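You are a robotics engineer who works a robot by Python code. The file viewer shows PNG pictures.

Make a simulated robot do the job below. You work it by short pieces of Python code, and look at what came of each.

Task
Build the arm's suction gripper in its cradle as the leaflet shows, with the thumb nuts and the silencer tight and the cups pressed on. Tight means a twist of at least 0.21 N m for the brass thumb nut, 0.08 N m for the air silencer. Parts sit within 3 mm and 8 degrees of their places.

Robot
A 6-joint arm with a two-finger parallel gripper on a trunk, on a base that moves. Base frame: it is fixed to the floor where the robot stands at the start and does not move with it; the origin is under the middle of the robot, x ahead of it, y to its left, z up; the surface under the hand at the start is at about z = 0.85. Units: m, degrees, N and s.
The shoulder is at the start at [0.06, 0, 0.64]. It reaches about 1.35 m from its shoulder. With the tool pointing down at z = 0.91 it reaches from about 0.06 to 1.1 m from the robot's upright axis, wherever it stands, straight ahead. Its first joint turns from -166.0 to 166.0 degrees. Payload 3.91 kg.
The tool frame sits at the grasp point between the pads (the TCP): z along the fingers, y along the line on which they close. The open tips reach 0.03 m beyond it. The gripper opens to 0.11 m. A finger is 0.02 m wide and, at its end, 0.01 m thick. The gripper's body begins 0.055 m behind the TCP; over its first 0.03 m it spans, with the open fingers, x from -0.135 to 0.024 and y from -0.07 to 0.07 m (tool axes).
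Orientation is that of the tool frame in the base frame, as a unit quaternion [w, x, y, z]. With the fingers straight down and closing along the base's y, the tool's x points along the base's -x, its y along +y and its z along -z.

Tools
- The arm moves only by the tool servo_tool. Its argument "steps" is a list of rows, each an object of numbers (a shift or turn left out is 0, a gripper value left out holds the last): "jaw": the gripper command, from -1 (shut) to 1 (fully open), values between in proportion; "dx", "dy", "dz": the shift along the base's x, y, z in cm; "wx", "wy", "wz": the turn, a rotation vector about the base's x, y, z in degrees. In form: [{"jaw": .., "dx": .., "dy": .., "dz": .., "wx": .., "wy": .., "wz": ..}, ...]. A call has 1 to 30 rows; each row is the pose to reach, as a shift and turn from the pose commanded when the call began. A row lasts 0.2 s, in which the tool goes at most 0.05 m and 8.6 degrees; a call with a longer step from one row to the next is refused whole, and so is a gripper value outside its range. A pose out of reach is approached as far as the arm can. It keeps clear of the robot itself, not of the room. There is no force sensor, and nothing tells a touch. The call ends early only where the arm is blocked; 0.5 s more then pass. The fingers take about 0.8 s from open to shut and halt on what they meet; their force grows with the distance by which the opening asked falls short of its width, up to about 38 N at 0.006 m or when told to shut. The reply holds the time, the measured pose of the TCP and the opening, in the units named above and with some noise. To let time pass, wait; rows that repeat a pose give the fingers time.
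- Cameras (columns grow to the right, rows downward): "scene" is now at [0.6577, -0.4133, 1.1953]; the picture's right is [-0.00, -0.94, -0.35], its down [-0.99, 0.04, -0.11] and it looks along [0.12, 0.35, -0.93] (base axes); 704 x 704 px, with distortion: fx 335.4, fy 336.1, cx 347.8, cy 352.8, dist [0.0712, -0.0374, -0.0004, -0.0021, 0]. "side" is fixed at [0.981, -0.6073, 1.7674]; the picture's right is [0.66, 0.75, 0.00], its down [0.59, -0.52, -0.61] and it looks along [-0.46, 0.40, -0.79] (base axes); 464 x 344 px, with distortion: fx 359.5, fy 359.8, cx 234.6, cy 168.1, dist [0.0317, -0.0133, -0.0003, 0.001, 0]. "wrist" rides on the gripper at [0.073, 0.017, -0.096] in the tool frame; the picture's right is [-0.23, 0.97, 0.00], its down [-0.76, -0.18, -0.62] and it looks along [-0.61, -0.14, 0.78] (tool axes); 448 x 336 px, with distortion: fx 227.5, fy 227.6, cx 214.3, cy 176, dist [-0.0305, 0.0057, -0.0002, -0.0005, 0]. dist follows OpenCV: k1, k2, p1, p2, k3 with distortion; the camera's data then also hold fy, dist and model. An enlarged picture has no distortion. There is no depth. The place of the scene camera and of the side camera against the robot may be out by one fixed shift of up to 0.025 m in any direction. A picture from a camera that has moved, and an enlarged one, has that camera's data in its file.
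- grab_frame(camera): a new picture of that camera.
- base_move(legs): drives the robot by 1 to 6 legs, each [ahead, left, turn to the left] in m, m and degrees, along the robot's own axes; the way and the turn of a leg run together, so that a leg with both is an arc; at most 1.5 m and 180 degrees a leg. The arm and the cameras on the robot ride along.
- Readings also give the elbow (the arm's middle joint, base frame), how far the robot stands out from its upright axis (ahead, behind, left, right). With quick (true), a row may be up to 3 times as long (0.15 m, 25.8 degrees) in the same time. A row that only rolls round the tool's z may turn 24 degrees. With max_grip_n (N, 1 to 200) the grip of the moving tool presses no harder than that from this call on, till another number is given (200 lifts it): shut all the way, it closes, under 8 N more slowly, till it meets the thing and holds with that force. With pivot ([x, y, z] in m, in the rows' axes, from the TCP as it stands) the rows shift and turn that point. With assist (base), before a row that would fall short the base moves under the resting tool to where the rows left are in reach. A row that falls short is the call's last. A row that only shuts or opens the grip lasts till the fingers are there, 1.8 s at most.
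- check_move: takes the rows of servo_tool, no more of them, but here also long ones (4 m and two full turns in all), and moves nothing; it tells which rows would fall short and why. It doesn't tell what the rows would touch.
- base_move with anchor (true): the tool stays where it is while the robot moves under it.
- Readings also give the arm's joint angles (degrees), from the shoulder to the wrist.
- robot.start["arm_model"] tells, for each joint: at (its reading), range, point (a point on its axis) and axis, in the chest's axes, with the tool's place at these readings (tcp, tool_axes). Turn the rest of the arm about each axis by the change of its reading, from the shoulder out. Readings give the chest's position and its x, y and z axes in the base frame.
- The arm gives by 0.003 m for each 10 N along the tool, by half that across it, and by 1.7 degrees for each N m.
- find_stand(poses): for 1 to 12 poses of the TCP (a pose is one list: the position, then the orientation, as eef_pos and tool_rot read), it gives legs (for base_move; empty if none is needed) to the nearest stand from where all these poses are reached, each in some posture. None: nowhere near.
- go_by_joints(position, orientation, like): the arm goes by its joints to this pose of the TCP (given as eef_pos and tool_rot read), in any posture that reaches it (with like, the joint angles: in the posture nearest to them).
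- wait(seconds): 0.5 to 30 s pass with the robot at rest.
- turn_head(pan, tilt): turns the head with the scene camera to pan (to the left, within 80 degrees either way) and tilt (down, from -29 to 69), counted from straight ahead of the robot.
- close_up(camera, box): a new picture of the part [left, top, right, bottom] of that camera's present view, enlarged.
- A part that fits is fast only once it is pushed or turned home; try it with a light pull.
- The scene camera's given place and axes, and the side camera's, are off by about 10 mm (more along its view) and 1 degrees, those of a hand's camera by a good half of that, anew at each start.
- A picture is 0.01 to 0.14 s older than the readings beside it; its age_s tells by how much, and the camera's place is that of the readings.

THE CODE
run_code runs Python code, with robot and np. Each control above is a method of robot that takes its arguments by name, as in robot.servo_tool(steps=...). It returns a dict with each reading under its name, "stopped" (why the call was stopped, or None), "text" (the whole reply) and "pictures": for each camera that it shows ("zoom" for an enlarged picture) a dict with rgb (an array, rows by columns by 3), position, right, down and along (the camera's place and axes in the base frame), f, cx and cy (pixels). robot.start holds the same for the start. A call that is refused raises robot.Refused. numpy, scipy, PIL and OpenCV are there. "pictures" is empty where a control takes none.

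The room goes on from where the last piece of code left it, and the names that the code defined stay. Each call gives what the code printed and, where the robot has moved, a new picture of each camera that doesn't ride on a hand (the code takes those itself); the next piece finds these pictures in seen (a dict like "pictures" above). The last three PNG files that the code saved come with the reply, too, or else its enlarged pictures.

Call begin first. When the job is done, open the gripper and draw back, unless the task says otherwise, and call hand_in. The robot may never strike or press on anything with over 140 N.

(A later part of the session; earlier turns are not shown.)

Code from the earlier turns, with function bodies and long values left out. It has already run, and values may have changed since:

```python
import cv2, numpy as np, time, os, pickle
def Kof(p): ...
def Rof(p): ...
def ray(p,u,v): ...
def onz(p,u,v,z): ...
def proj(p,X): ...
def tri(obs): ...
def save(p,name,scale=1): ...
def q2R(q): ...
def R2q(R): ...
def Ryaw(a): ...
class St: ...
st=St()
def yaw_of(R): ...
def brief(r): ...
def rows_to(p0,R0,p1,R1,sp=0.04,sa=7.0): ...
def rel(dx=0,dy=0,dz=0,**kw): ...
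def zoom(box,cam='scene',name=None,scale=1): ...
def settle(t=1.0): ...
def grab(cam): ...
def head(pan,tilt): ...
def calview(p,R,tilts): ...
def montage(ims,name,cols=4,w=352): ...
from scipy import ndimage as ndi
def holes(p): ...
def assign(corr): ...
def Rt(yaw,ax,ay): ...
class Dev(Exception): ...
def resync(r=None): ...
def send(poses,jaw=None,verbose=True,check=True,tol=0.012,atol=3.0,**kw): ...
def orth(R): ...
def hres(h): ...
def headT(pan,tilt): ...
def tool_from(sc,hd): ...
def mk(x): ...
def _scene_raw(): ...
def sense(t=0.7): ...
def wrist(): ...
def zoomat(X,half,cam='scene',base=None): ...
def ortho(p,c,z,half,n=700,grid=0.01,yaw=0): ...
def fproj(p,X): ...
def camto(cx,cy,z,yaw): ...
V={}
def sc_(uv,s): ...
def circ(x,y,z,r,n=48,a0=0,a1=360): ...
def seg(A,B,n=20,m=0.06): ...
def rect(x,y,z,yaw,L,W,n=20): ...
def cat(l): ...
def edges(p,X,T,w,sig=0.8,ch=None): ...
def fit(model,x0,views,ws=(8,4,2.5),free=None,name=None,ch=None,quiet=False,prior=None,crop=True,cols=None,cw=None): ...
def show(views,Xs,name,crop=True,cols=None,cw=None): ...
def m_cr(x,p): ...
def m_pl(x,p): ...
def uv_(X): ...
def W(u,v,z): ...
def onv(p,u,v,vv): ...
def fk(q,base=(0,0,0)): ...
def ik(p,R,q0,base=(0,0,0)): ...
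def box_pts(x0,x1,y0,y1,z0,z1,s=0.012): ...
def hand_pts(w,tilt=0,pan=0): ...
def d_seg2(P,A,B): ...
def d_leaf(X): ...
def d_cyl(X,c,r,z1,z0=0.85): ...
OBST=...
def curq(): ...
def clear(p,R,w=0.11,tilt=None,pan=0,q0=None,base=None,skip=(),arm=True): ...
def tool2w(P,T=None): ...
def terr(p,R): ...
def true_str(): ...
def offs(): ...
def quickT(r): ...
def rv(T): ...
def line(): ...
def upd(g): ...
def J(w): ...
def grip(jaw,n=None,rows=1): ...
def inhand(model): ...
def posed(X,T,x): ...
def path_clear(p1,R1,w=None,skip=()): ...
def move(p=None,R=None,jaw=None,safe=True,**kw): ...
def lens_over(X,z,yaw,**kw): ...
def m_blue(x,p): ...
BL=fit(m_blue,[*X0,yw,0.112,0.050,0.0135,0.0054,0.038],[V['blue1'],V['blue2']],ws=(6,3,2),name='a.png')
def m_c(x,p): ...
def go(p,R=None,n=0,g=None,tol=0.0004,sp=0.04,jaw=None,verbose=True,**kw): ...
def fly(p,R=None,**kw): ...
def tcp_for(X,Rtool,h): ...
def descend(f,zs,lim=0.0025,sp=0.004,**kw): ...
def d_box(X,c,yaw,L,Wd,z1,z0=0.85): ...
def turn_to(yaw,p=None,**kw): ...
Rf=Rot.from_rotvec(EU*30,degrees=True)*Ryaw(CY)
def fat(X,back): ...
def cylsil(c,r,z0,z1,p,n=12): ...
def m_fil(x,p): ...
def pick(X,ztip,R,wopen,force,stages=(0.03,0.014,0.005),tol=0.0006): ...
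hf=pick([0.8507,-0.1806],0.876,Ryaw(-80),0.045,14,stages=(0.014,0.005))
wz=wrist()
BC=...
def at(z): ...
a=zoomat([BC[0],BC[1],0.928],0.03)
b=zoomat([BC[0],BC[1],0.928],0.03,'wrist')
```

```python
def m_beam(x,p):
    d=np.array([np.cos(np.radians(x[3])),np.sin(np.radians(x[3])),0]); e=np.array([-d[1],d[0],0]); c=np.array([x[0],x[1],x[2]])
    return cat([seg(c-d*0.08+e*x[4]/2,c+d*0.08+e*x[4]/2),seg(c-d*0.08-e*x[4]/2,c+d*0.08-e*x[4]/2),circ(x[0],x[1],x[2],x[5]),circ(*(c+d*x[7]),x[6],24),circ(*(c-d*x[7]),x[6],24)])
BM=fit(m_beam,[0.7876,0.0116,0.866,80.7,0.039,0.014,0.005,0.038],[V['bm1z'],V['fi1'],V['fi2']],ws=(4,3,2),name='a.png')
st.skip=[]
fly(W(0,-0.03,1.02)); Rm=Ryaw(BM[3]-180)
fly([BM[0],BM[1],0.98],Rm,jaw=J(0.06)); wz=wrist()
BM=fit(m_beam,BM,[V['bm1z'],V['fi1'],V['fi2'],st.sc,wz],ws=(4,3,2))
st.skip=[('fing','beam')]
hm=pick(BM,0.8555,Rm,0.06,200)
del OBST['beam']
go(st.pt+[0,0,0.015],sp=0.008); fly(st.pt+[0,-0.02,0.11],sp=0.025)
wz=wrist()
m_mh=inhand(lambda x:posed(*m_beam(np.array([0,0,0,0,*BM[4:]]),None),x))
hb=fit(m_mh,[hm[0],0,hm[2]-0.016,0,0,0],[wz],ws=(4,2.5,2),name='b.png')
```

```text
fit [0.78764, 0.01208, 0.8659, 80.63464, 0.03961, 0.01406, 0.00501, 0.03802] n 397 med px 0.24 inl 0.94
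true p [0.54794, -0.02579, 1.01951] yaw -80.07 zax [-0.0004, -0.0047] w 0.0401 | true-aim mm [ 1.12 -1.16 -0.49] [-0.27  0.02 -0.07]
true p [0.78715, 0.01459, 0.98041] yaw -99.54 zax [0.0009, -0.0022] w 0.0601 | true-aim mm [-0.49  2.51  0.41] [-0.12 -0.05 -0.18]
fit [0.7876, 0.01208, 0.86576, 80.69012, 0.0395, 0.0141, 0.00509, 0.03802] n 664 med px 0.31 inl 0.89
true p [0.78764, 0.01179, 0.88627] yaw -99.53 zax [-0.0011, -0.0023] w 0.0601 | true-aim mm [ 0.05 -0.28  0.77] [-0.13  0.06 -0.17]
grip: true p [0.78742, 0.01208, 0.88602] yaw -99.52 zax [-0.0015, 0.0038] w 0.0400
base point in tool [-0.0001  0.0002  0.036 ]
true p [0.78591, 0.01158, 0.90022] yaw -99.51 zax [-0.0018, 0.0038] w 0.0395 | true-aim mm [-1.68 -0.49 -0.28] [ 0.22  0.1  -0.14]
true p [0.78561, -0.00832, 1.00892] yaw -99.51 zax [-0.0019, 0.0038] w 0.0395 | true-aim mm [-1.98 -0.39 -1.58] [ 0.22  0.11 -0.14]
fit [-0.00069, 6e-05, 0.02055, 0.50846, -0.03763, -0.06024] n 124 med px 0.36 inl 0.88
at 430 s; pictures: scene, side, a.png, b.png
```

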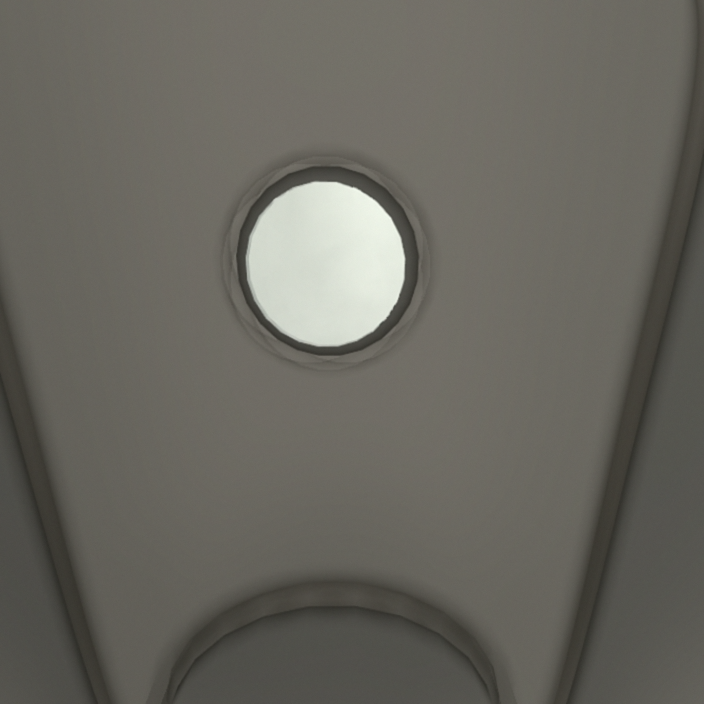

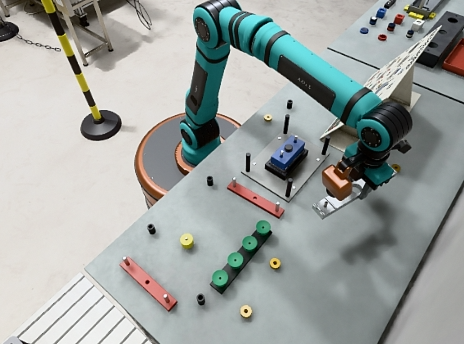

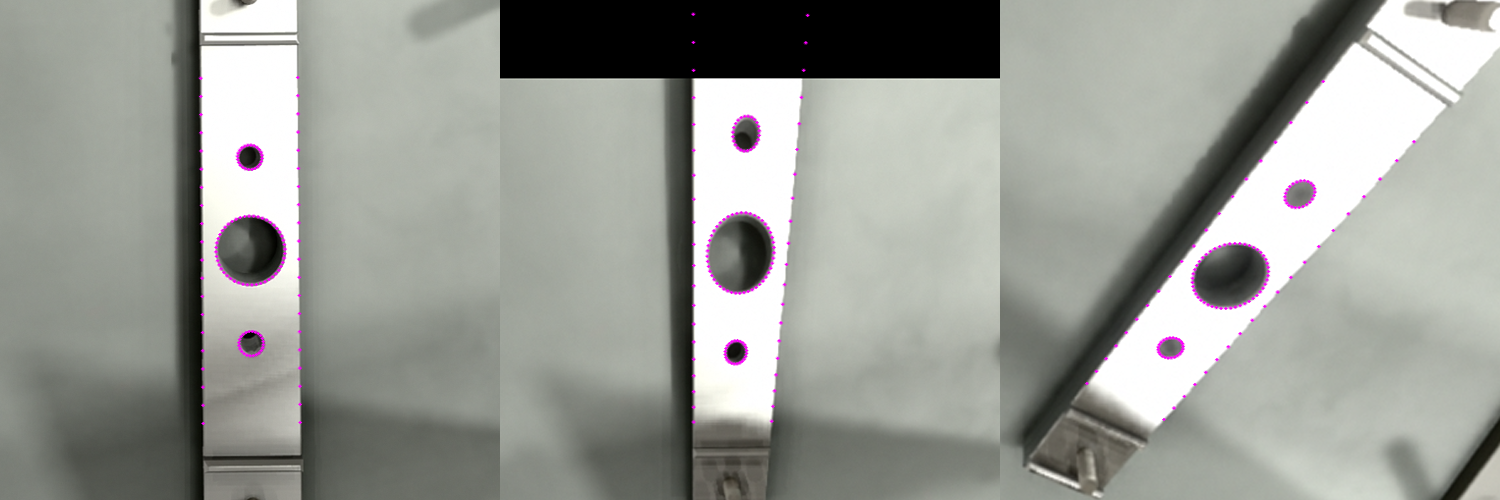

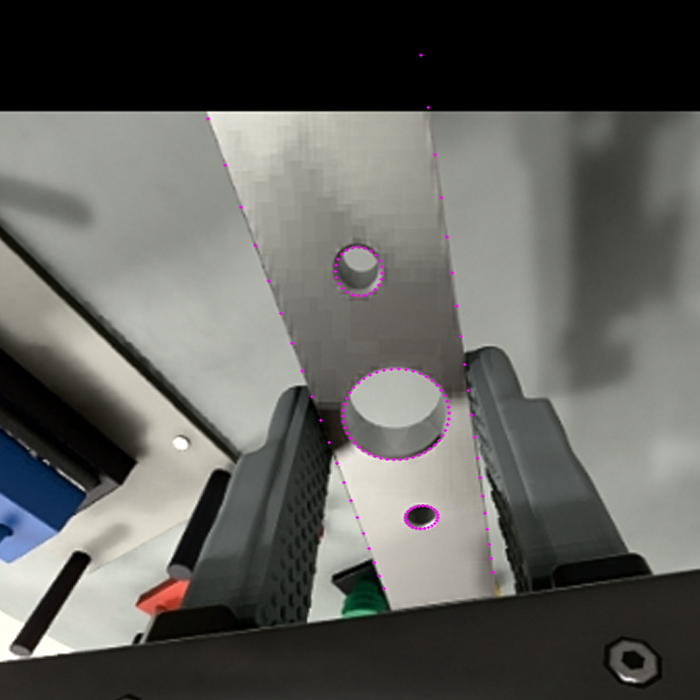

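```python
st.skip=[('fing','blue')]
Rm2=Ryaw(99.9-180)
fly(W(0.1,-0.05,1.02),Rm2,sp=0.03); fly(W(0,-0.03,1.02),sp=0.03)
AC=np.array([0.5424,0.0047])
def at(z): return tcp_for([AC[0],AC[1],z],Rm2,[-0.0002,0.0,0.036])
for z in (0.975,0.963,0.955): go(at(z),sp=0.01)
go(at(0.950),sp=0.004,n=3,tol=0.0006)
save(st.sc,'a.png')
ok=descend(at,[0.946,0.943,0.940,0.935,0.931,0.927,0.923,0.921,0.919],lim=0.002)
save(wrist(),'b.png',2)
```

```text
true p [0.64937, -0.02769, 1.02178] yaw -80.17 zax [0.0013, 0.0046] w 0.0395 | true-aim mm [ 0.6  -0.64  1.78] [ 0.26 -0.08 -0.07]
true p [0.54668, -0.02619, 1.01888] yaw -80.18 zax [0.0013, 0.0046] w 0.0395 | true-aim mm [-0.14 -1.55 -1.12] [ 0.26 -0.07 -0.08]
true p [0.54448, 0.00461, 1.01158] yaw -80.18 zax [0.0012, 0.0046] w 0.0395 | true-aim mm [ 2.11 -0.29  0.58] [ 0.26 -0.07 -0.08]
true p [0.54358, 0.00511, 1.00018] yaw -80.18 zax [0.0013, 0.0045] w 0.0395 | true-aim mm [1.21 0.21 1.18] [ 0.26 -0.08 -0.08]
true p [0.54228, 0.00493, 0.99133] yaw -80.18 zax [0.0016, -0.0041] w 0.0395 | true-aim mm [-0.09  0.03  0.33] [-0.23 -0.09 -0.08]
true p [0.54128, 0.00471, 0.98571] yaw -80.17 zax [-0.0018, 0.0044] w 0.0395 | true-aim mm [-1.09 -0.19 -0.29] [ 0.25  0.1  -0.07]
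true p [0.54227, 0.00493, 0.98246] yaw -80.17 zax [-0.0012, -0.0042] w 0.0395 | true-aim mm [-0.09  0.03  0.46] [-0.24  0.07 -0.07]
true p [0.54208, 0.00563, 0.979] yaw -80.18 zax [-0.0012, -0.005] w 0.0395 | true-aim mm [-0.28  0.73 -0.  ] [-0.29  0.07 -0.08]
true p [0.54207, 0.00523, 0.97616] yaw -80.17 zax [-0.0015, -0.0042] w 0.0395 | true-aim mm [-0.29  0.33  0.16] [-0.24  0.08 -0.07]
true p [0.54278, 0.00513, 0.97146] yaw -80.17 zax [-0.0014, -0.0042] w 0.0395 | true-aim mm [0.41 0.23 0.46] [-0.24  0.08 -0.07]
true p [0.54322, 0.00494, 0.96837] yaw -80.20 zax [-0.0043, -0.0046] w 0.0395 | true-aim mm [0.85 0.04 1.37] [-0.27  0.24 -0.1 ]
true p [0.54352, 0.00474, 0.96457] yaw -80.20 zax [-0.0053, -0.0047] w 0.0395 | true-aim mm [ 1.15 -0.16  1.57] [-0.27  0.3  -0.1 ]
true p [0.54311, 0.00463, 0.96049] yaw -80.20 zax [-0.0028, -0.0041] w 0.0395 | true-aim mm [ 0.75 -0.26  1.49] [-0.23  0.16 -0.1 ]
true p [0.54298, 0.00453, 0.95828] yaw -80.17 zax [-0.0017, -0.0026] w 0.0395 | true-aim mm [ 0.61 -0.37  1.28] [-0.15  0.1  -0.07]
true p [0.543, 0.00432, 0.958] yaw -80.19 zax [-0.0025, 0.0028] w 0.0395 | true-aim mm [ 0.64 -0.58  3.  ] [ 0.16  0.14 -0.09]
resting at aim 0.919
at 454 s; pictures: scene, side, a.png, b.png
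```

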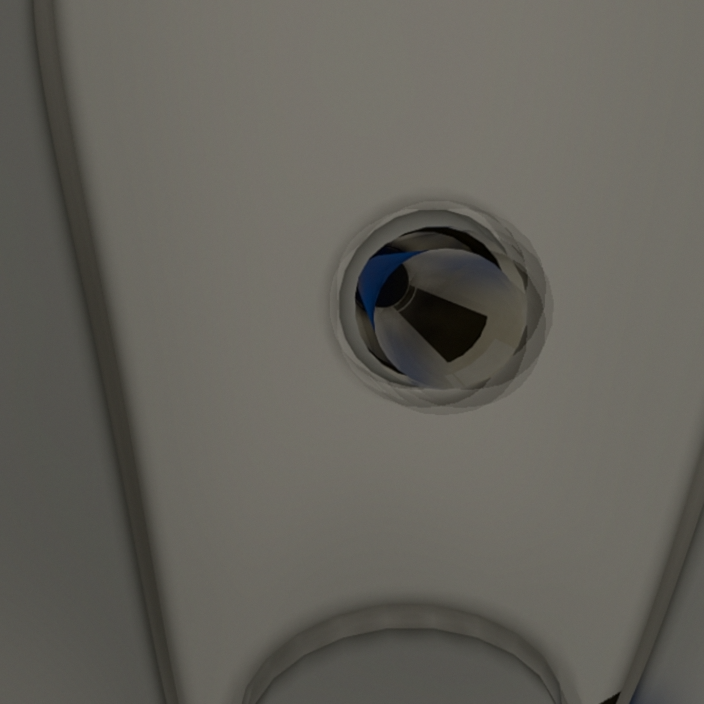

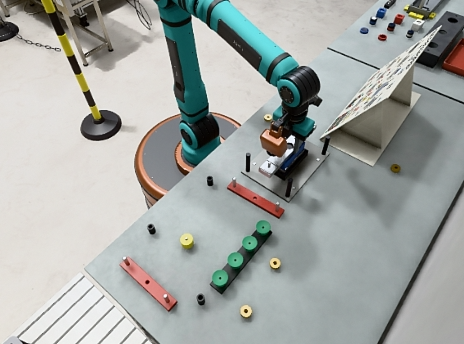

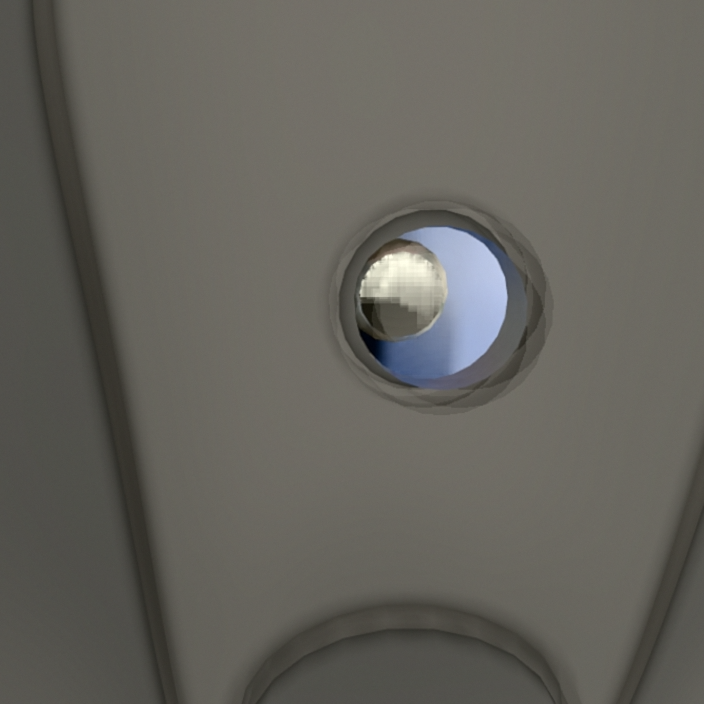

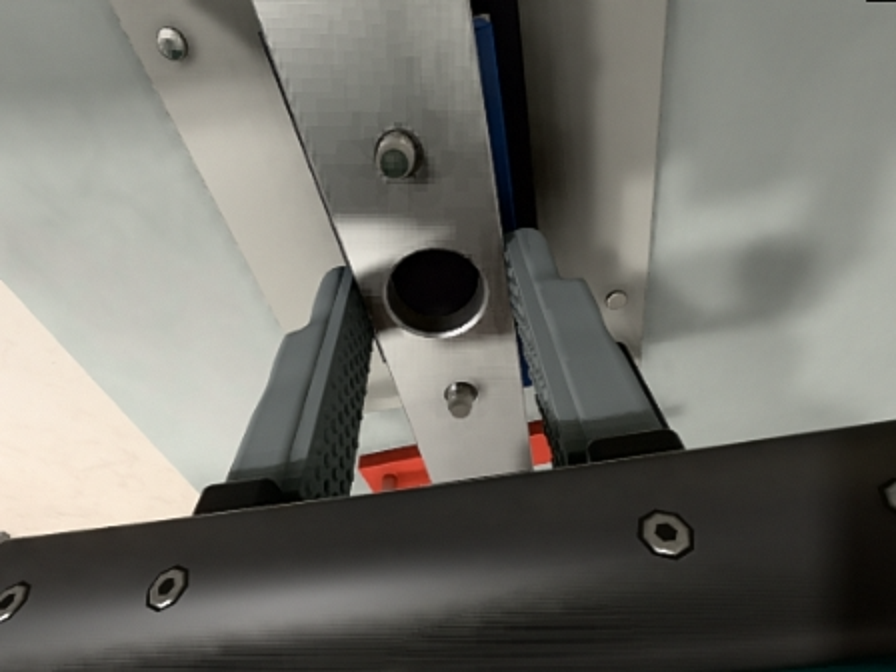

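```python
go(at(0.9215),g=0,sp=0.003); grip(J(0.055))
go(st.pt+[0,0,0.03],sp=0.01,g=0); 
st.skip=[]
OBST['stud']=lambda X:np.min([d_cyl(X,W(0,v,0),0.004,z) for v,z in((0.038,0.947),(-0.038,0.947),(0.104,0.958),(-0.104,0.958))],0)
OBST['beamC']=lambda X:d_box(X,[0.5428,0.0044],99.9,0.25,0.04,0.941,0.922)
go(W(0,0,1.06),Ryaw(-80),sp=0.02); V['bc1']=st.sc; V['bc1w']=wrist()
V['bc1a']=zoomat(W(0,-0.038,0.942),0.02); V['bc1b']=zoomat(W(0,0.038,0.942),0.02)
V['bc1c']=zoomat(W(0,0.038,0.942),0.02,'wrist'); V['bc1d']=zoomat(W(0,-0.038,0.942),0.02,'wrist')
BMC=fit(m_beam,[0.5428,0.0044,0.938,99.85,*BM[4:]],[V['bc1'],V['bc1w']],ws=(4,3,2),free=[0,1,2,3],name='a.png')
ST={}
for k,v,vs in [('A',0.038,[V['bc1b'],V['bc1c']]),('B',-0.038,[V['bc1a'],V['bc1d']])]:
    c=np.array([BMC[0],BMC[1],0])+np.array([np.cos(np.radians(BMC[3])),np.sin(np.radians(BMC[3])),0])*v
    ST[k]=np.array([c[0],c[1],0.946,0.003])
show([V['bc1b'],V['bc1c'],V['bc1a'],V['bc1d']],[np.r_[circ(*ST[k])[0],circ(*ST[k][:2],0.938,0.005)[0]] for k in 'AABB'],'b.png')
print(ST)
```

```text
true p [0.54278, 0.00502, 0.95819] yaw -80.18 zax [-0.0019, -0.0012] w 0.0395 | true-aim mm [0.42 0.13 0.69] [-0.07  0.11 -0.08]
grip: true p [0.54279, 0.00482, 0.95819] yaw -80.18 zax [-0.0029, -0.0014] w 0.0546
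true p [0.54399, 0.00452, 0.989] yaw -80.18 zax [-0.003, -0.0013] w 0.0546 | true-aim mm [ 1.62 -0.37  1.5 ] [-0.08  0.17 -0.08]
true p [0.54339, 0.00272, 1.0606] yaw -80.18 zax [-0.003, -0.0013] w 0.0546 | true-aim mm [ 1.76 -2.19  0.6 ] [-0.08  0.17 -0.18]
fit [0.54267, 0.00497, 0.93811, 99.86432, 0.0395, 0.0141, 0.00509, 0.03802] n 263 med px 0.37 inl 0.91
{'A': array([0.5362, 0.0424, 0.946 , 0.003 ]), 'B': array([ 0.5492, -0.0325,  0.946 ,  0.003 ])}
at 460 s; pictures: scene, side, a.png, b.png
```

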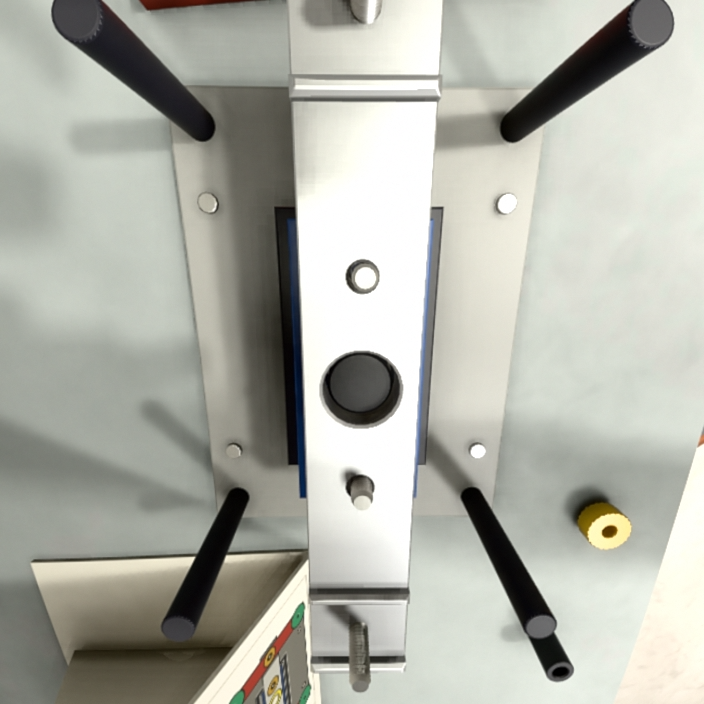

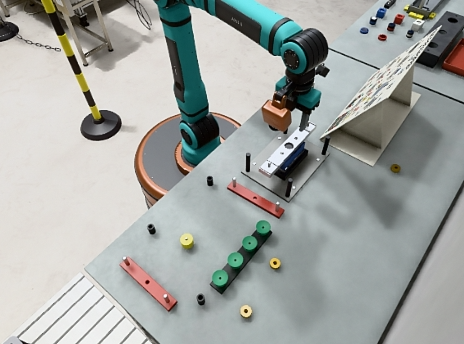

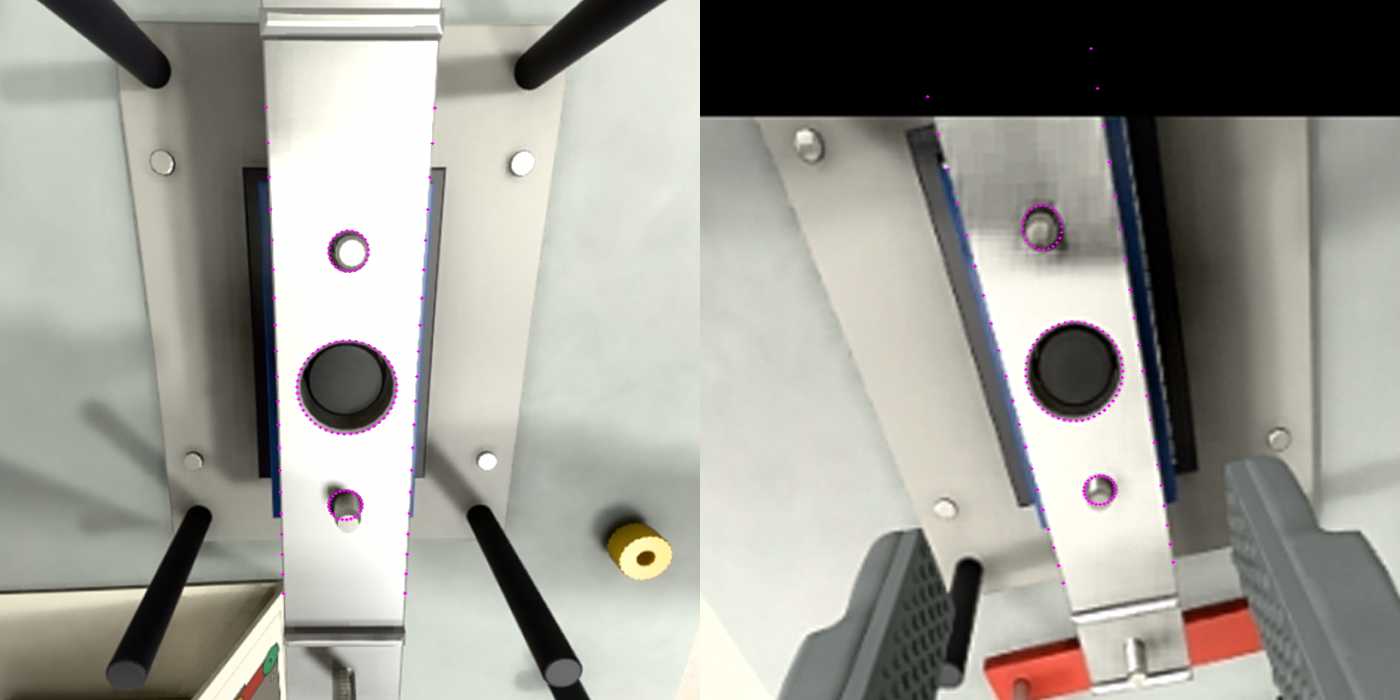

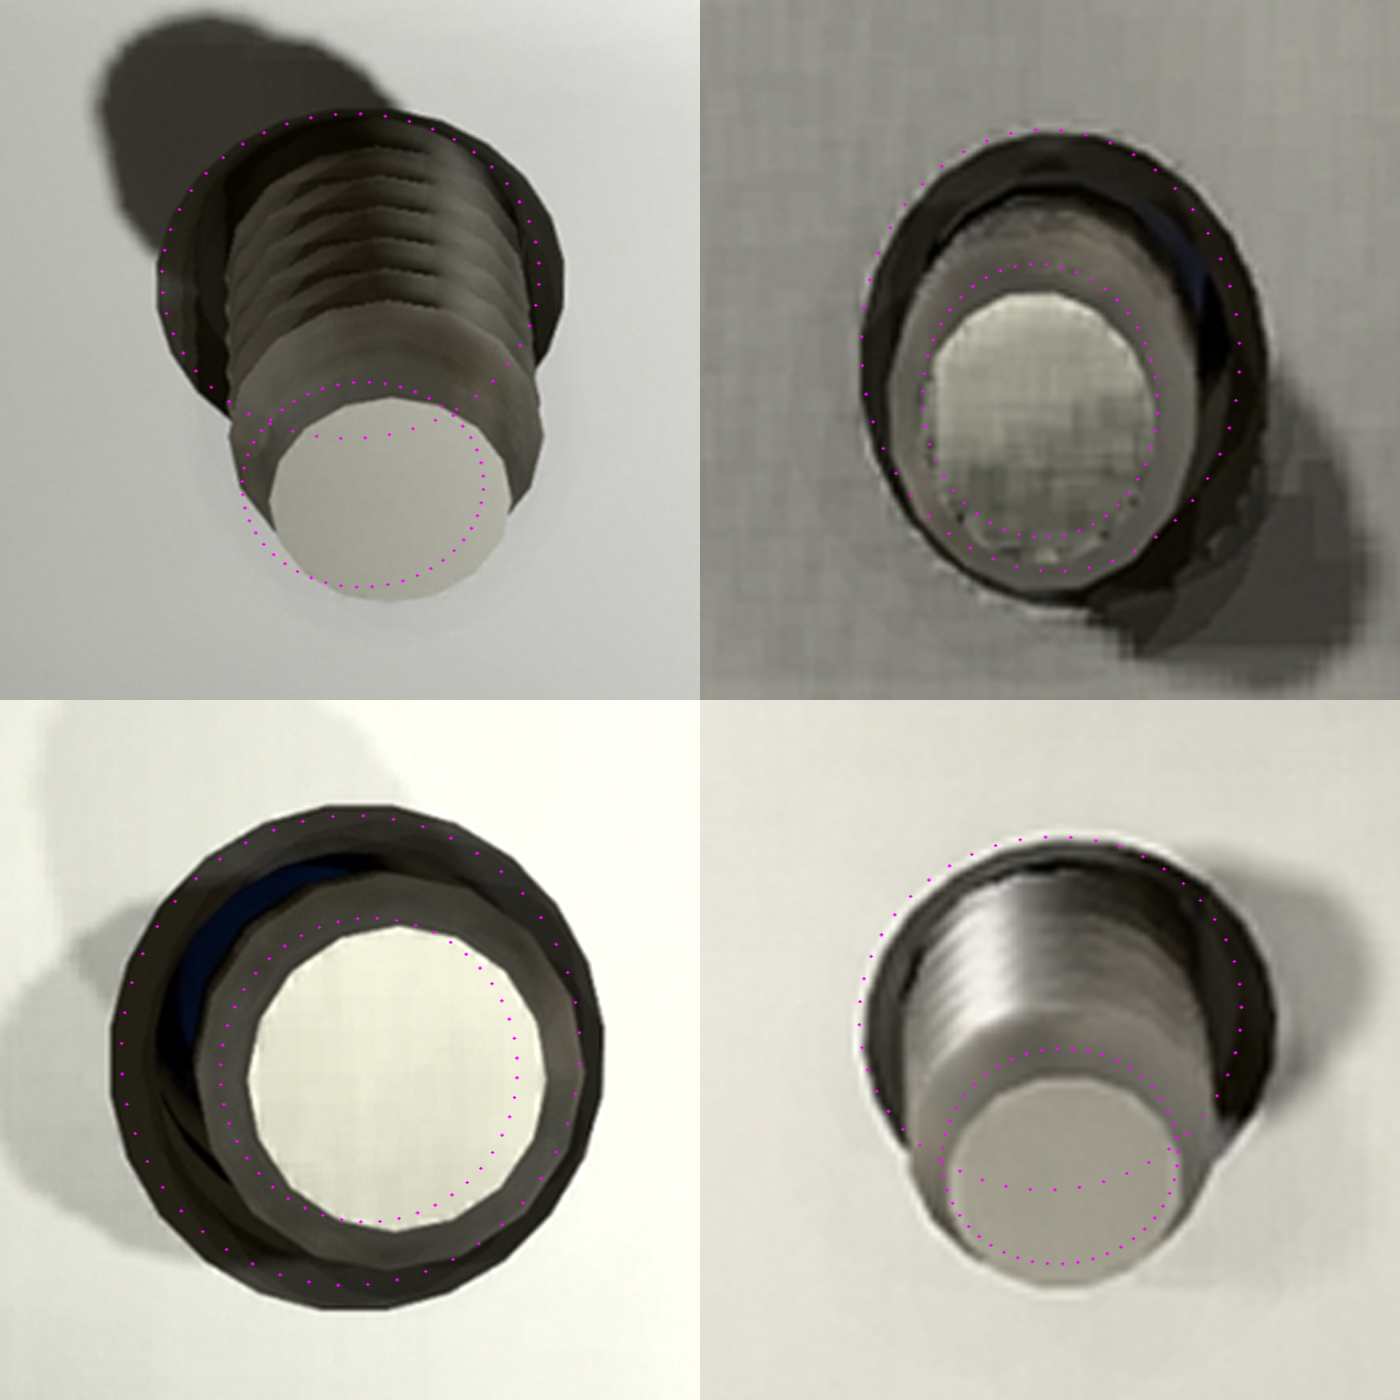

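```python
def fixz(z):
    if 'dist' not in z and not z.get('fixed'):
        k=z['f']/(335.4 if z['cam']=='scene' else 227.5); z['cx']+=0.5*(k-1); z['cy']+=0.5*(k-1); z['fixed']=True
    return z
_zoomat0=zoomat
def zoomat(*a,**k): return fixz(_zoomat0(*a,**k))
for z in V.values(): fixz(z)
for k,vs in [('A',[V['bc1b'],V['bc1c']]),('B',[V['bc1a'],V['bc1d']])]:
    ST[k]=fit(m_c,ST[k]+[-0.0003,0,0,0],vs,ws=(5,3,2))
    fit(m_c,[*ST[k][:2],0.938,0.0053],vs,ws=(8,4,2))
show([V['bc1b'],V['bc1c'],V['bc1a'],V['bc1d']],[np.r_[circ(*ST[k])[0],circ(*ST[k][:2],0.938,0.0053)[0]] for k in 'AABB'],'b.png',cw=450)
# the nut behind the leaflet
def m_nut(x,p): return cat([circ(x[0],x[1],x[2],x[3],32),circ(x[0],x[1],x[2],x[4],48)])
NBf=fit(m_nut,[0.7858,0.2383,0.865,0.0054,0.0145],[V['fi1z'],V['fi2z'],V['nb3z'],V['nb3w']],ws=(8,5,3),name='a.png',cw=500)
```

```text
fit [0.5357, 0.04215, 0.94657, 0.00296] n 93 med px 0.29 inl 0.89
fit [0.53612, 0.04224, 0.93827, 0.00538] n 85 med px 0.29 inl 0.98
fit [0.54877, -0.03251, 0.94655, 0.00296] n 94 med px 0.29 inl 0.98
fit [0.54919, -0.03243, 0.93826, 0.00538] n 88 med px 0.20 inl 0.97
fit [0.78627, 0.23831, 0.86506, 0.00517, 0.01341] n 300 med px 0.76 inl 0.61
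at 460 s; pictures: b.png, a.png
```

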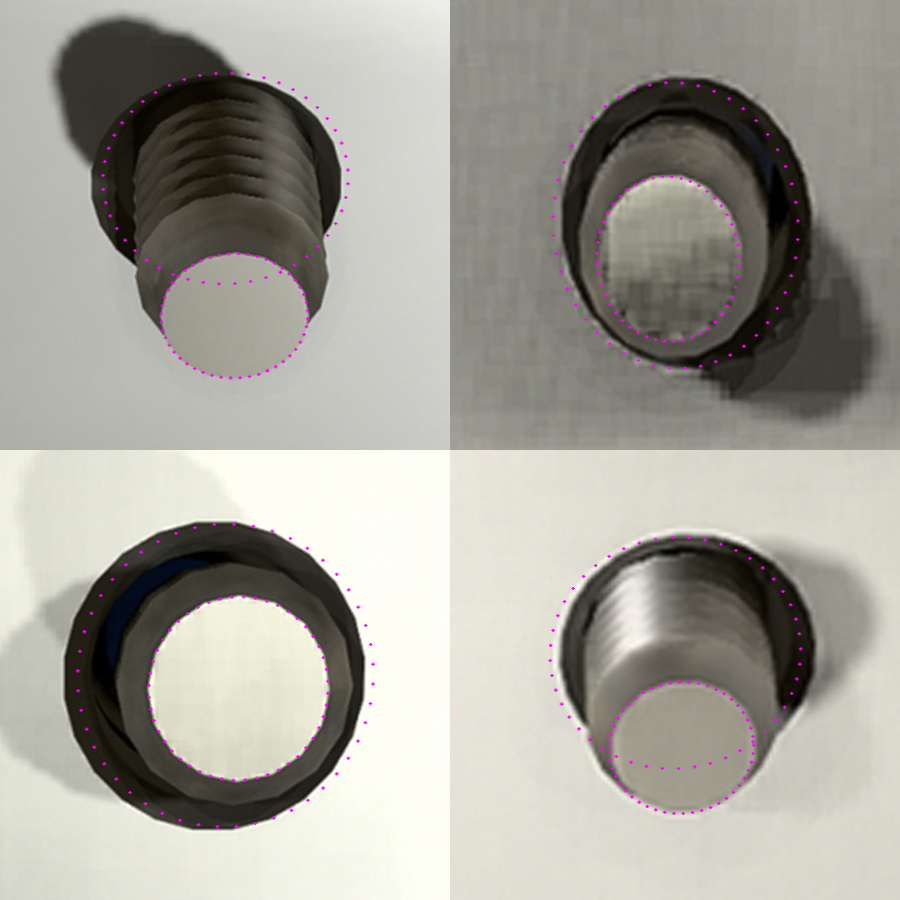

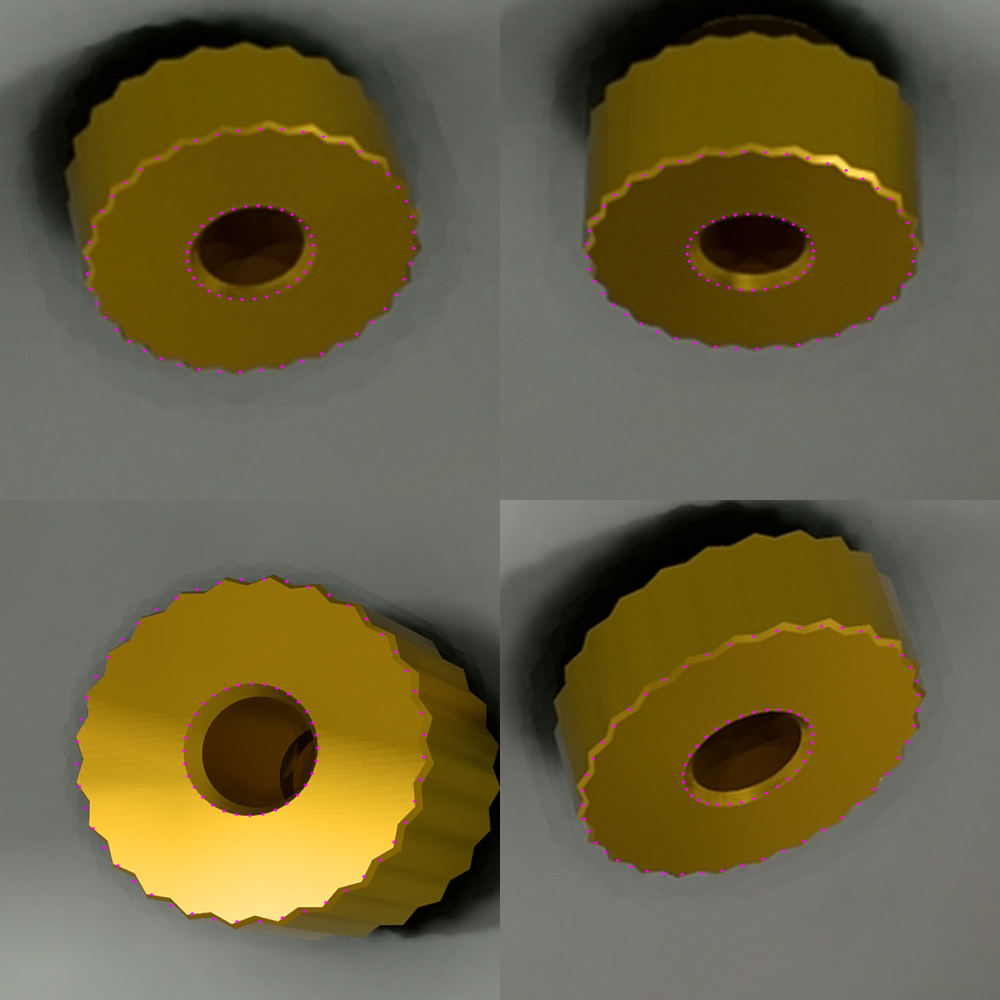

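```python
fly([0.64,-0.25,1.06]); turn_to(100); head(0,20)
def fat(X,back): return np.array(X)-Rf.apply([0,0,0.030+back])
Gn=np.array([NBf[0],NBf[1],0.8578])
fly(W(0.29,-0.12,1.0),Rf,jaw=J(0.046))
print(path_clear(fat(Gn,0.07),Rf), clear(fat(Gn,0),Rf,0.046,skip=[('fing','table')])[0])
fly(fat(Gn,0.07),sp=0.03)
for bk in (0.045,0.025,0.012,0.005): go(fat(Gn,bk),sp=0.008)
go(fat(Gn,0),sp=0.005,n=2,tol=0.0007)
grip(-1,20); Tg=st.T; hn=Tg[1].T@(np.array([NBf[0],NBf[1],0.85])-Tg[0]); print(hn)
save(wrist(),'b.png',2)
```

```text
true p [0.63929, -0.24918, 1.05757] yaw -80.18 zax [-0.003, -0.0004] w 0.0546 | true-aim mm [-0.71  0.82 -2.43] [-0.02  0.17 -0.18]
true p [0.64042, -0.24987, 1.06018] yaw 100.13 zax [-0.0006, 0.009] w 0.0546 | true-aim mm [0.42 0.13 0.18] [0.51 0.04 0.13]
true p [0.84942, -0.06424, 1.0024] yaw 100.13 zax [-0.0882, 0.4922] w 0.0457 | true-aim mm [ 1.41 -1.09  2.4 ] [-0.    0.01  0.18]
(0.0254, 'body', 'leaf', [0.795, 0.189, 0.944]) [(0.0145, 'body', 'leaf'), (0.0227, 'fing', 'leaf'), (0.0318, 'fore', 'leaf'), (0.0332, 'head', 'leaf')]
true p [0.79526, 0.19059, 0.94435] yaw 100.32 zax [-0.0846, 0.4983] w 0.0457 | true-aim mm [ 0.34  1.52 -0.05] [ 0.41 -0.23  0.19]
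true p [0.79316, 0.20169, 0.92386] yaw 100.32 zax [-0.0846, 0.4982] w 0.0457 | true-aim mm [0.4  0.31 1.11] [ 0.4  -0.23  0.19]
true p [0.79035, 0.21185, 0.90521] yaw 99.85 zax [-0.0823, 0.4914] w 0.0457 | true-aim mm [-0.67  0.63 -0.22] [-0.09 -0.17 -0.19]
true p [0.78936, 0.21815, 0.89472] yaw 99.85 zax [-0.0822, 0.4914] w 0.0457 | true-aim mm [-0.55  0.52  0.54] [-0.09 -0.17 -0.19]
true p [0.78976, 0.22025, 0.88832] yaw 99.85 zax [-0.0822, 0.4914] w 0.0457 | true-aim mm [ 0.46 -0.83  0.2 ] [-0.09 -0.17 -0.19]
true p [0.78825, 0.22309, 0.88328] yaw 100.19 zax [-0.0874, 0.4957] w 0.0457 | true-aim mm [-0.62 -0.45 -0.5 ] [ 0.24 -0.04  0.19]
grip: true p [0.78825, 0.22305, 0.88334] yaw 100.08 zax [-0.0897, 0.4944] w 0.0268
[ 0.0035 -0.0008  0.0366]
at 491 s; pictures: scene, side, b.png
```

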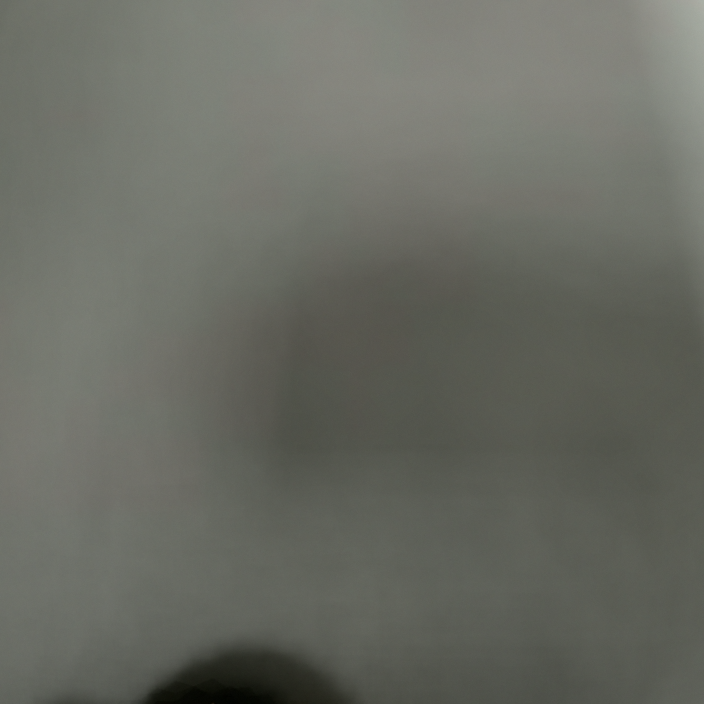

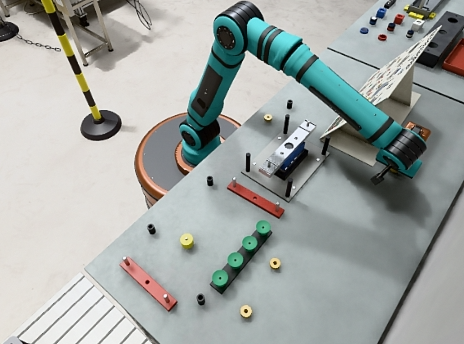

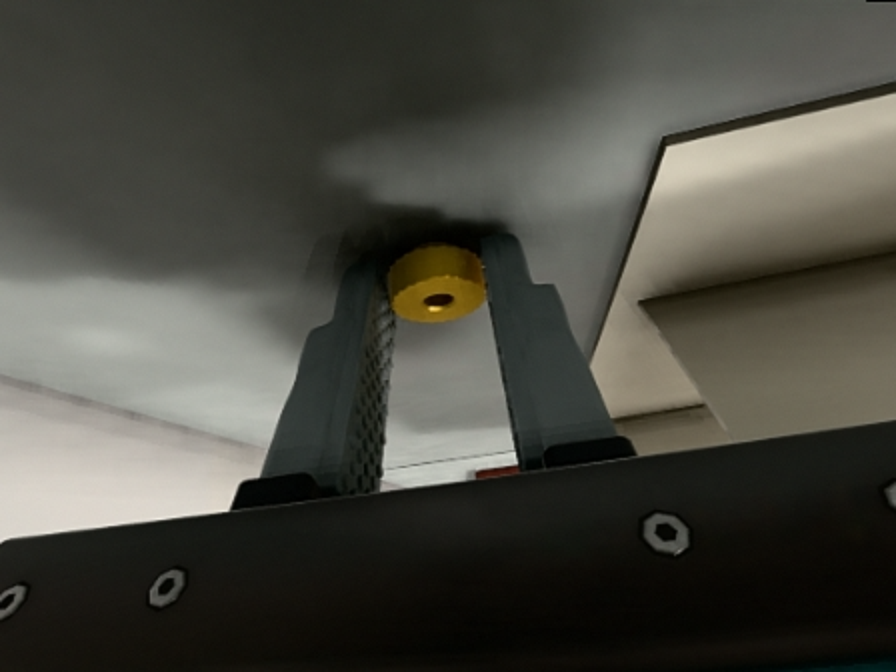

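```python
go(fat(Gn+[0,0,0.012],0),sp=0.006); fly(fat(Gn+[0,0,0.02],0.07),sp=0.02)
SPOT=np.array([0.82,-0.12,0.85])
def at(z): return np.array([SPOT[0],SPOT[1],z])-Rf.apply([hn[0],0,hn[2]])
fly(at(0.92),sp=0.03)
for z in (0.88,0.865,0.856): go(at(z),sp=0.01)
descend(at,[0.852,0.850,0.849],lim=0.0008)
grip(J(0.046),rows=2)
go(st.pt-Rf.apply([0,0,0.03]),sp=0.01,g=0); fly(st.pt+[0,0,0.08])
fly([0.78,-0.25,1.02],Ryaw(100)); turn_to(-80); head(0,22)
def find_nut(X,yaw=-80,name='a.png',z=0.865):
    fly([X[0],X[1],0.96],Ryaw(yaw),jaw=J(0.046),verbose=False); go([X[0],X[1],0.925],sp=0.015,verbose=False)
    a=zoomat([X[0],X[1],z],0.024); b=zoomat([X[0],X[1],z],0.03,'wrist')
    # start from the brass blob's centre in the wrist picture
    r=b['rgb'].astype(float); m=(r[...,0]-r[...,2]>35)&(r[...,1]-r[...,2]>25); m=ndi.binary_fill_holes(m); L,n=ndi.label(m); k=1+np.argmax(ndi.sum(m,L,range(1,n+1))); cy,cx=ndi.center_of_mass(L==k)
    X0=onz(b,cx,cy,z-0.0055)
    return fit(m_nut,[X0[0],X0[1],z,0.0052,0.0134],[a,b],ws=(16,8,4,3),free=[0,1,2],name=name)
N1=find_nut(SPOT)
```

```text
true p [0.78948, 0.22331, 0.89573] yaw 99.58 zax [-0.0859, 0.4937] w 0.0268 | true-aim mm [ 0.62 -0.23 -0.05] [ 0.05  0.14 -0.3 ]
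true p [0.79489, 0.18982, 0.96312] yaw 99.58 zax [-0.0859, 0.4938] w 0.0268 | true-aim mm [-0.03  0.75 -1.28] [ 0.06  0.14 -0.3 ]
true p [0.82551, -0.13383, 0.95566] yaw 100.11 zax [-0.0896, 0.4894] w 0.0268 | true-aim mm [2.87 1.23 2.28] [-0.18  0.08  0.22]
true p [0.82291, -0.13483, 0.91296] yaw 100.11 zax [-0.0895, 0.4894] w 0.0268 | true-aim mm [ 0.27  0.22 -0.42] [-0.18  0.08  0.22]
true p [0.82121, -0.13503, 0.89766] yaw 100.11 zax [-0.0895, 0.4894] w 0.0268 | true-aim mm [-1.43  0.02 -0.72] [-0.18  0.08  0.21]
true p [0.82271, -0.13483, 0.88936] yaw 100.11 zax [-0.0895, 0.4894] w 0.0268 | true-aim mm [ 0.07  0.22 -0.02] [-0.18  0.08  0.22]
true p [0.8224, -0.13489, 0.8864] yaw 99.58 zax [-0.0861, 0.4909] w 0.0268 | true-aim mm [-0.24  0.17  1.02] [-0.13  0.14 -0.29]
resting at aim 0.852
grip: true p [0.82294, -0.13481, 0.88594] yaw 99.84 zax [-0.0795, 0.493] w 0.0461
true p [0.82524, -0.15011, 0.91114] yaw 99.84 zax [-0.0794, 0.493] w 0.0461 | true-aim mm [-0.   -0.28 -0.22] [ 0.01 -0.3  -0.29]
true p [0.82535, -0.14857, 0.99354] yaw 99.76 zax [-0.0815, 0.4943] w 0.0461 | true-aim mm [0.11 1.26 2.18] [ 0.09 -0.16 -0.3 ]
true p [0.77845, -0.25081, 1.01905] yaw 99.75 zax [0.0024, 0.0014] w 0.0461 | true-aim mm [-1.55 -0.81 -0.95] [ 0.08 -0.14 -0.25]
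true p [0.78078, -0.25038, 1.02064] yaw -79.81 zax [-0.0039, -0.005] w 0.0461 | true-aim mm [ 0.78 -0.38  0.64] [-0.29  0.22  0.19]
fit [0.81939, -0.11946, 0.8652, 0.0052, 0.0134] n 140 med px 0.78 inl 0.59
at 521 s; pictures: scene, side, a.png
```

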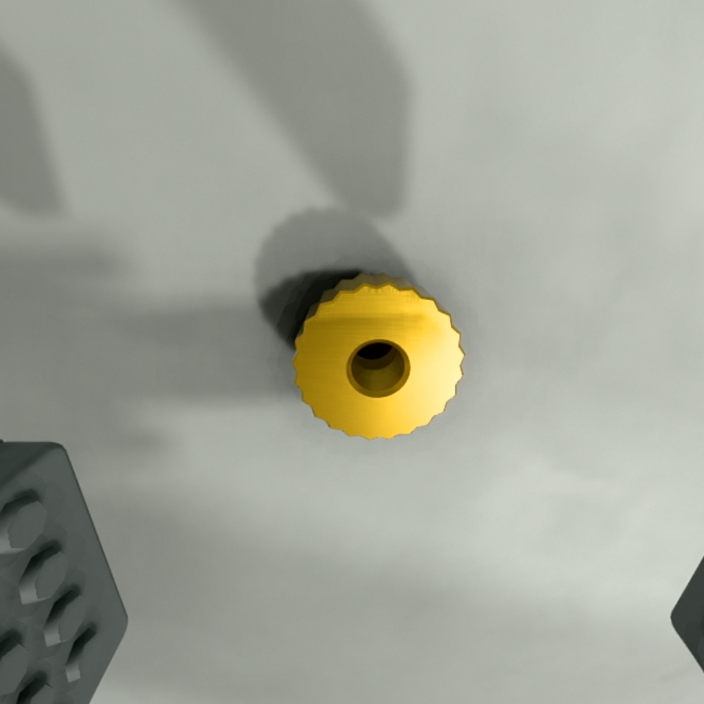

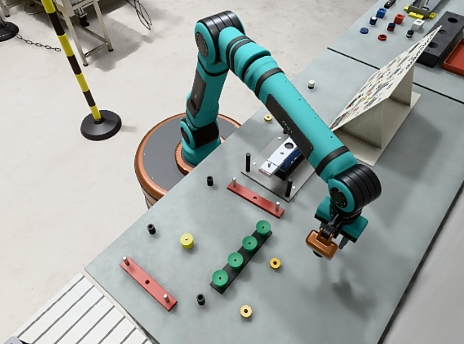

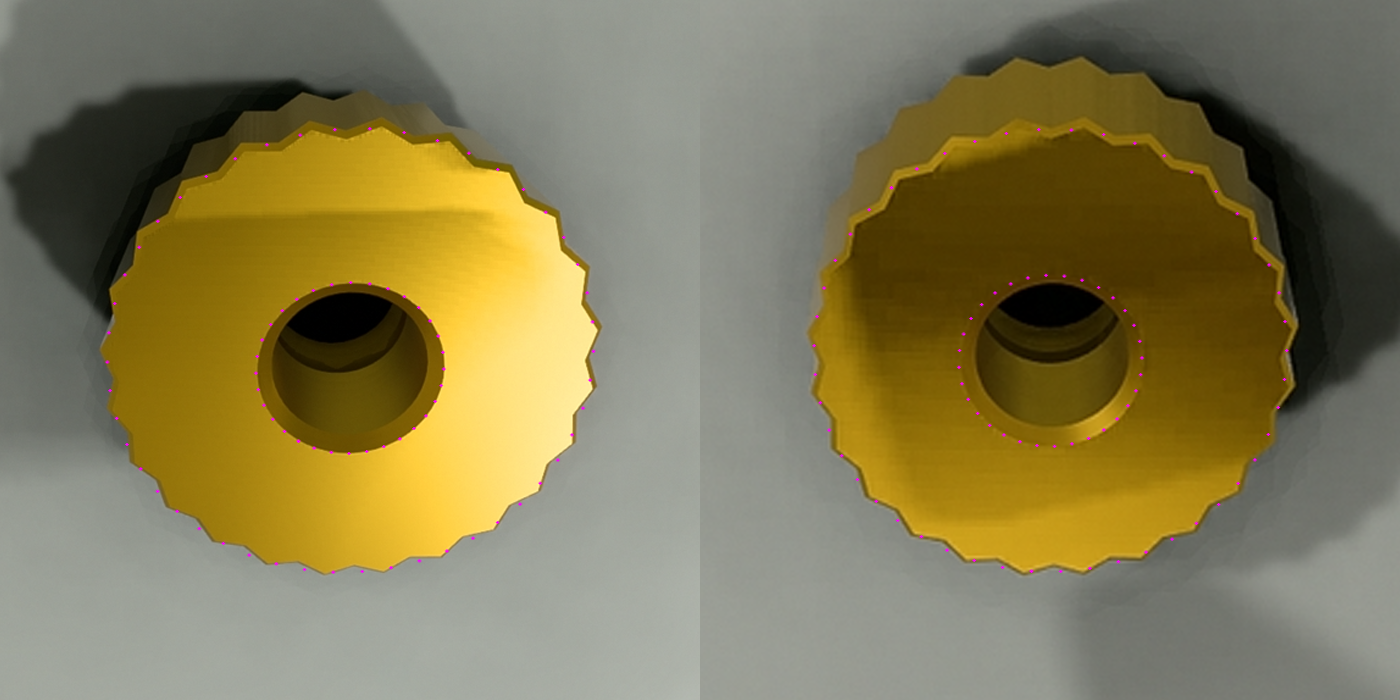

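```python
hn=pick(N1,0.855,Ryaw(-80),0.046,15,stages=(0.014,0.005))
go(st.pt+[0,0,0.015],sp=0.008,verbose=False); fly(st.pt+[0,0,0.13],verbose=False)
def nut_in_hand(h,name=None):
    c=tool2w([h[0],h[1],h[2]-0.015])[0]; b=zoomat(c,0.03,'wrist')
    m=inhand(lambda x:cat([circ(x[0],x[1],x[2],0.0052,32),circ(x[0],x[1],x[2],0.0134,48)]))
    x=fit(m,[h[0],0,h[2]-0.015],[b],ws=(10,5,3),free=[0,1],name=name); return np.array([x[0],x[1],h[2]])
S=ST['B']; Y0=-5
fly([S[0],S[1],1.03],Ryaw(Y0))
hn2=nut_in_hand(hn,'a.png')
st.skip=[('fing','beamC'),('fing','stud')]
def at(z): return tcp_for([S[0],S[1],z],Ryaw(Y0),[(hn[0]+hn2[0])/2,0,hn[2]])
for z in (0.972,0.960,0.953): go(at(z),sp=0.01)
go(at(0.950),sp=0.004,n=3,tol=0.0006)
ok=descend(at,[0.947,0.945,0.9435,0.942,0.9405,0.939,0.9375],lim=0.0016)
save(wrist(),'b.png',2)
```

```text
true p [0.81902, -0.11944, 0.88474] yaw -79.79 zax [-0.0017, -0.0038] w 0.0461 | true-aim mm [-0.37  0.02 -0.26] [-0.22  0.1   0.21]
grip: true p [0.81921, -0.11954, 0.88487] yaw -79.79 zax [0.0027, -0.0007] w 0.0269
base point in tool [0.0001 0.0001 0.0349]
true p [0.54774, -0.03367, 1.02993] yaw -5.22 zax [0.0038, 0.0035] w 0.0269 | true-aim mm [-1.03 -1.16 -0.07] [ 0.2  -0.22 -0.22]
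fit [0.00015, 1e-05, 0.01987] n 71 med px 0.53 inl 0.56
true p [0.54844, -0.03366, 1.00703] yaw -5.23 zax [0.0039, 0.0035] w 0.0269 | true-aim mm [-0.45 -1.14  0.16] [ 0.2  -0.23 -0.23]
true p [0.54874, -0.03266, 0.99633] yaw -5.23 zax [0.004, 0.0035] w 0.0269 | true-aim mm [-0.15 -0.14  1.45] [ 0.2  -0.23 -0.23]
true p [0.5486, -0.03348, 0.98889] yaw -4.73 zax [0.0029, 0.0036] w 0.0269 | true-aim mm [-0.3  -0.95  1.02] [ 0.2  -0.17  0.27]
true p [0.549, -0.03258, 0.98462] yaw -4.73 zax [-0.0077, 0.0046] w 0.0269 | true-aim mm [ 0.11 -0.05 -0.25] [0.26 0.44 0.27]
true p [0.54874, -0.03436, 0.98196] yaw -5.23 zax [0.0001, 0.0039] w 0.0269 | true-aim mm [-0.15 -1.84  0.08] [ 0.22 -0.01 -0.23]
true p [0.54884, -0.03316, 0.97974] yaw -5.23 zax [0.0004, 0.0045] w 0.0269 | true-aim mm [-0.05 -0.64 -0.13] [ 0.26 -0.02 -0.23]
true p [0.54894, -0.03277, 0.97816] yaw -5.22 zax [0.0001, 0.0039] w 0.0269 | true-aim mm [ 0.05 -0.24 -0.22] [ 0.22 -0.01 -0.22]
true p [0.54894, -0.03288, 0.97814] yaw -5.21 zax [0.0004, 0.0043] w 0.0269 | true-aim mm [ 0.05 -0.35  1.27] [ 0.24 -0.02 -0.21]
true p [0.54894, -0.03289, 0.97813] yaw -5.20 zax [0.0007, 0.0052] w 0.0269 | true-aim mm [ 0.05 -0.36  2.75] [ 0.3  -0.04 -0.2 ]
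resting at aim 0.9405
at 552 s; pictures: scene, side, a.png, b.png
```

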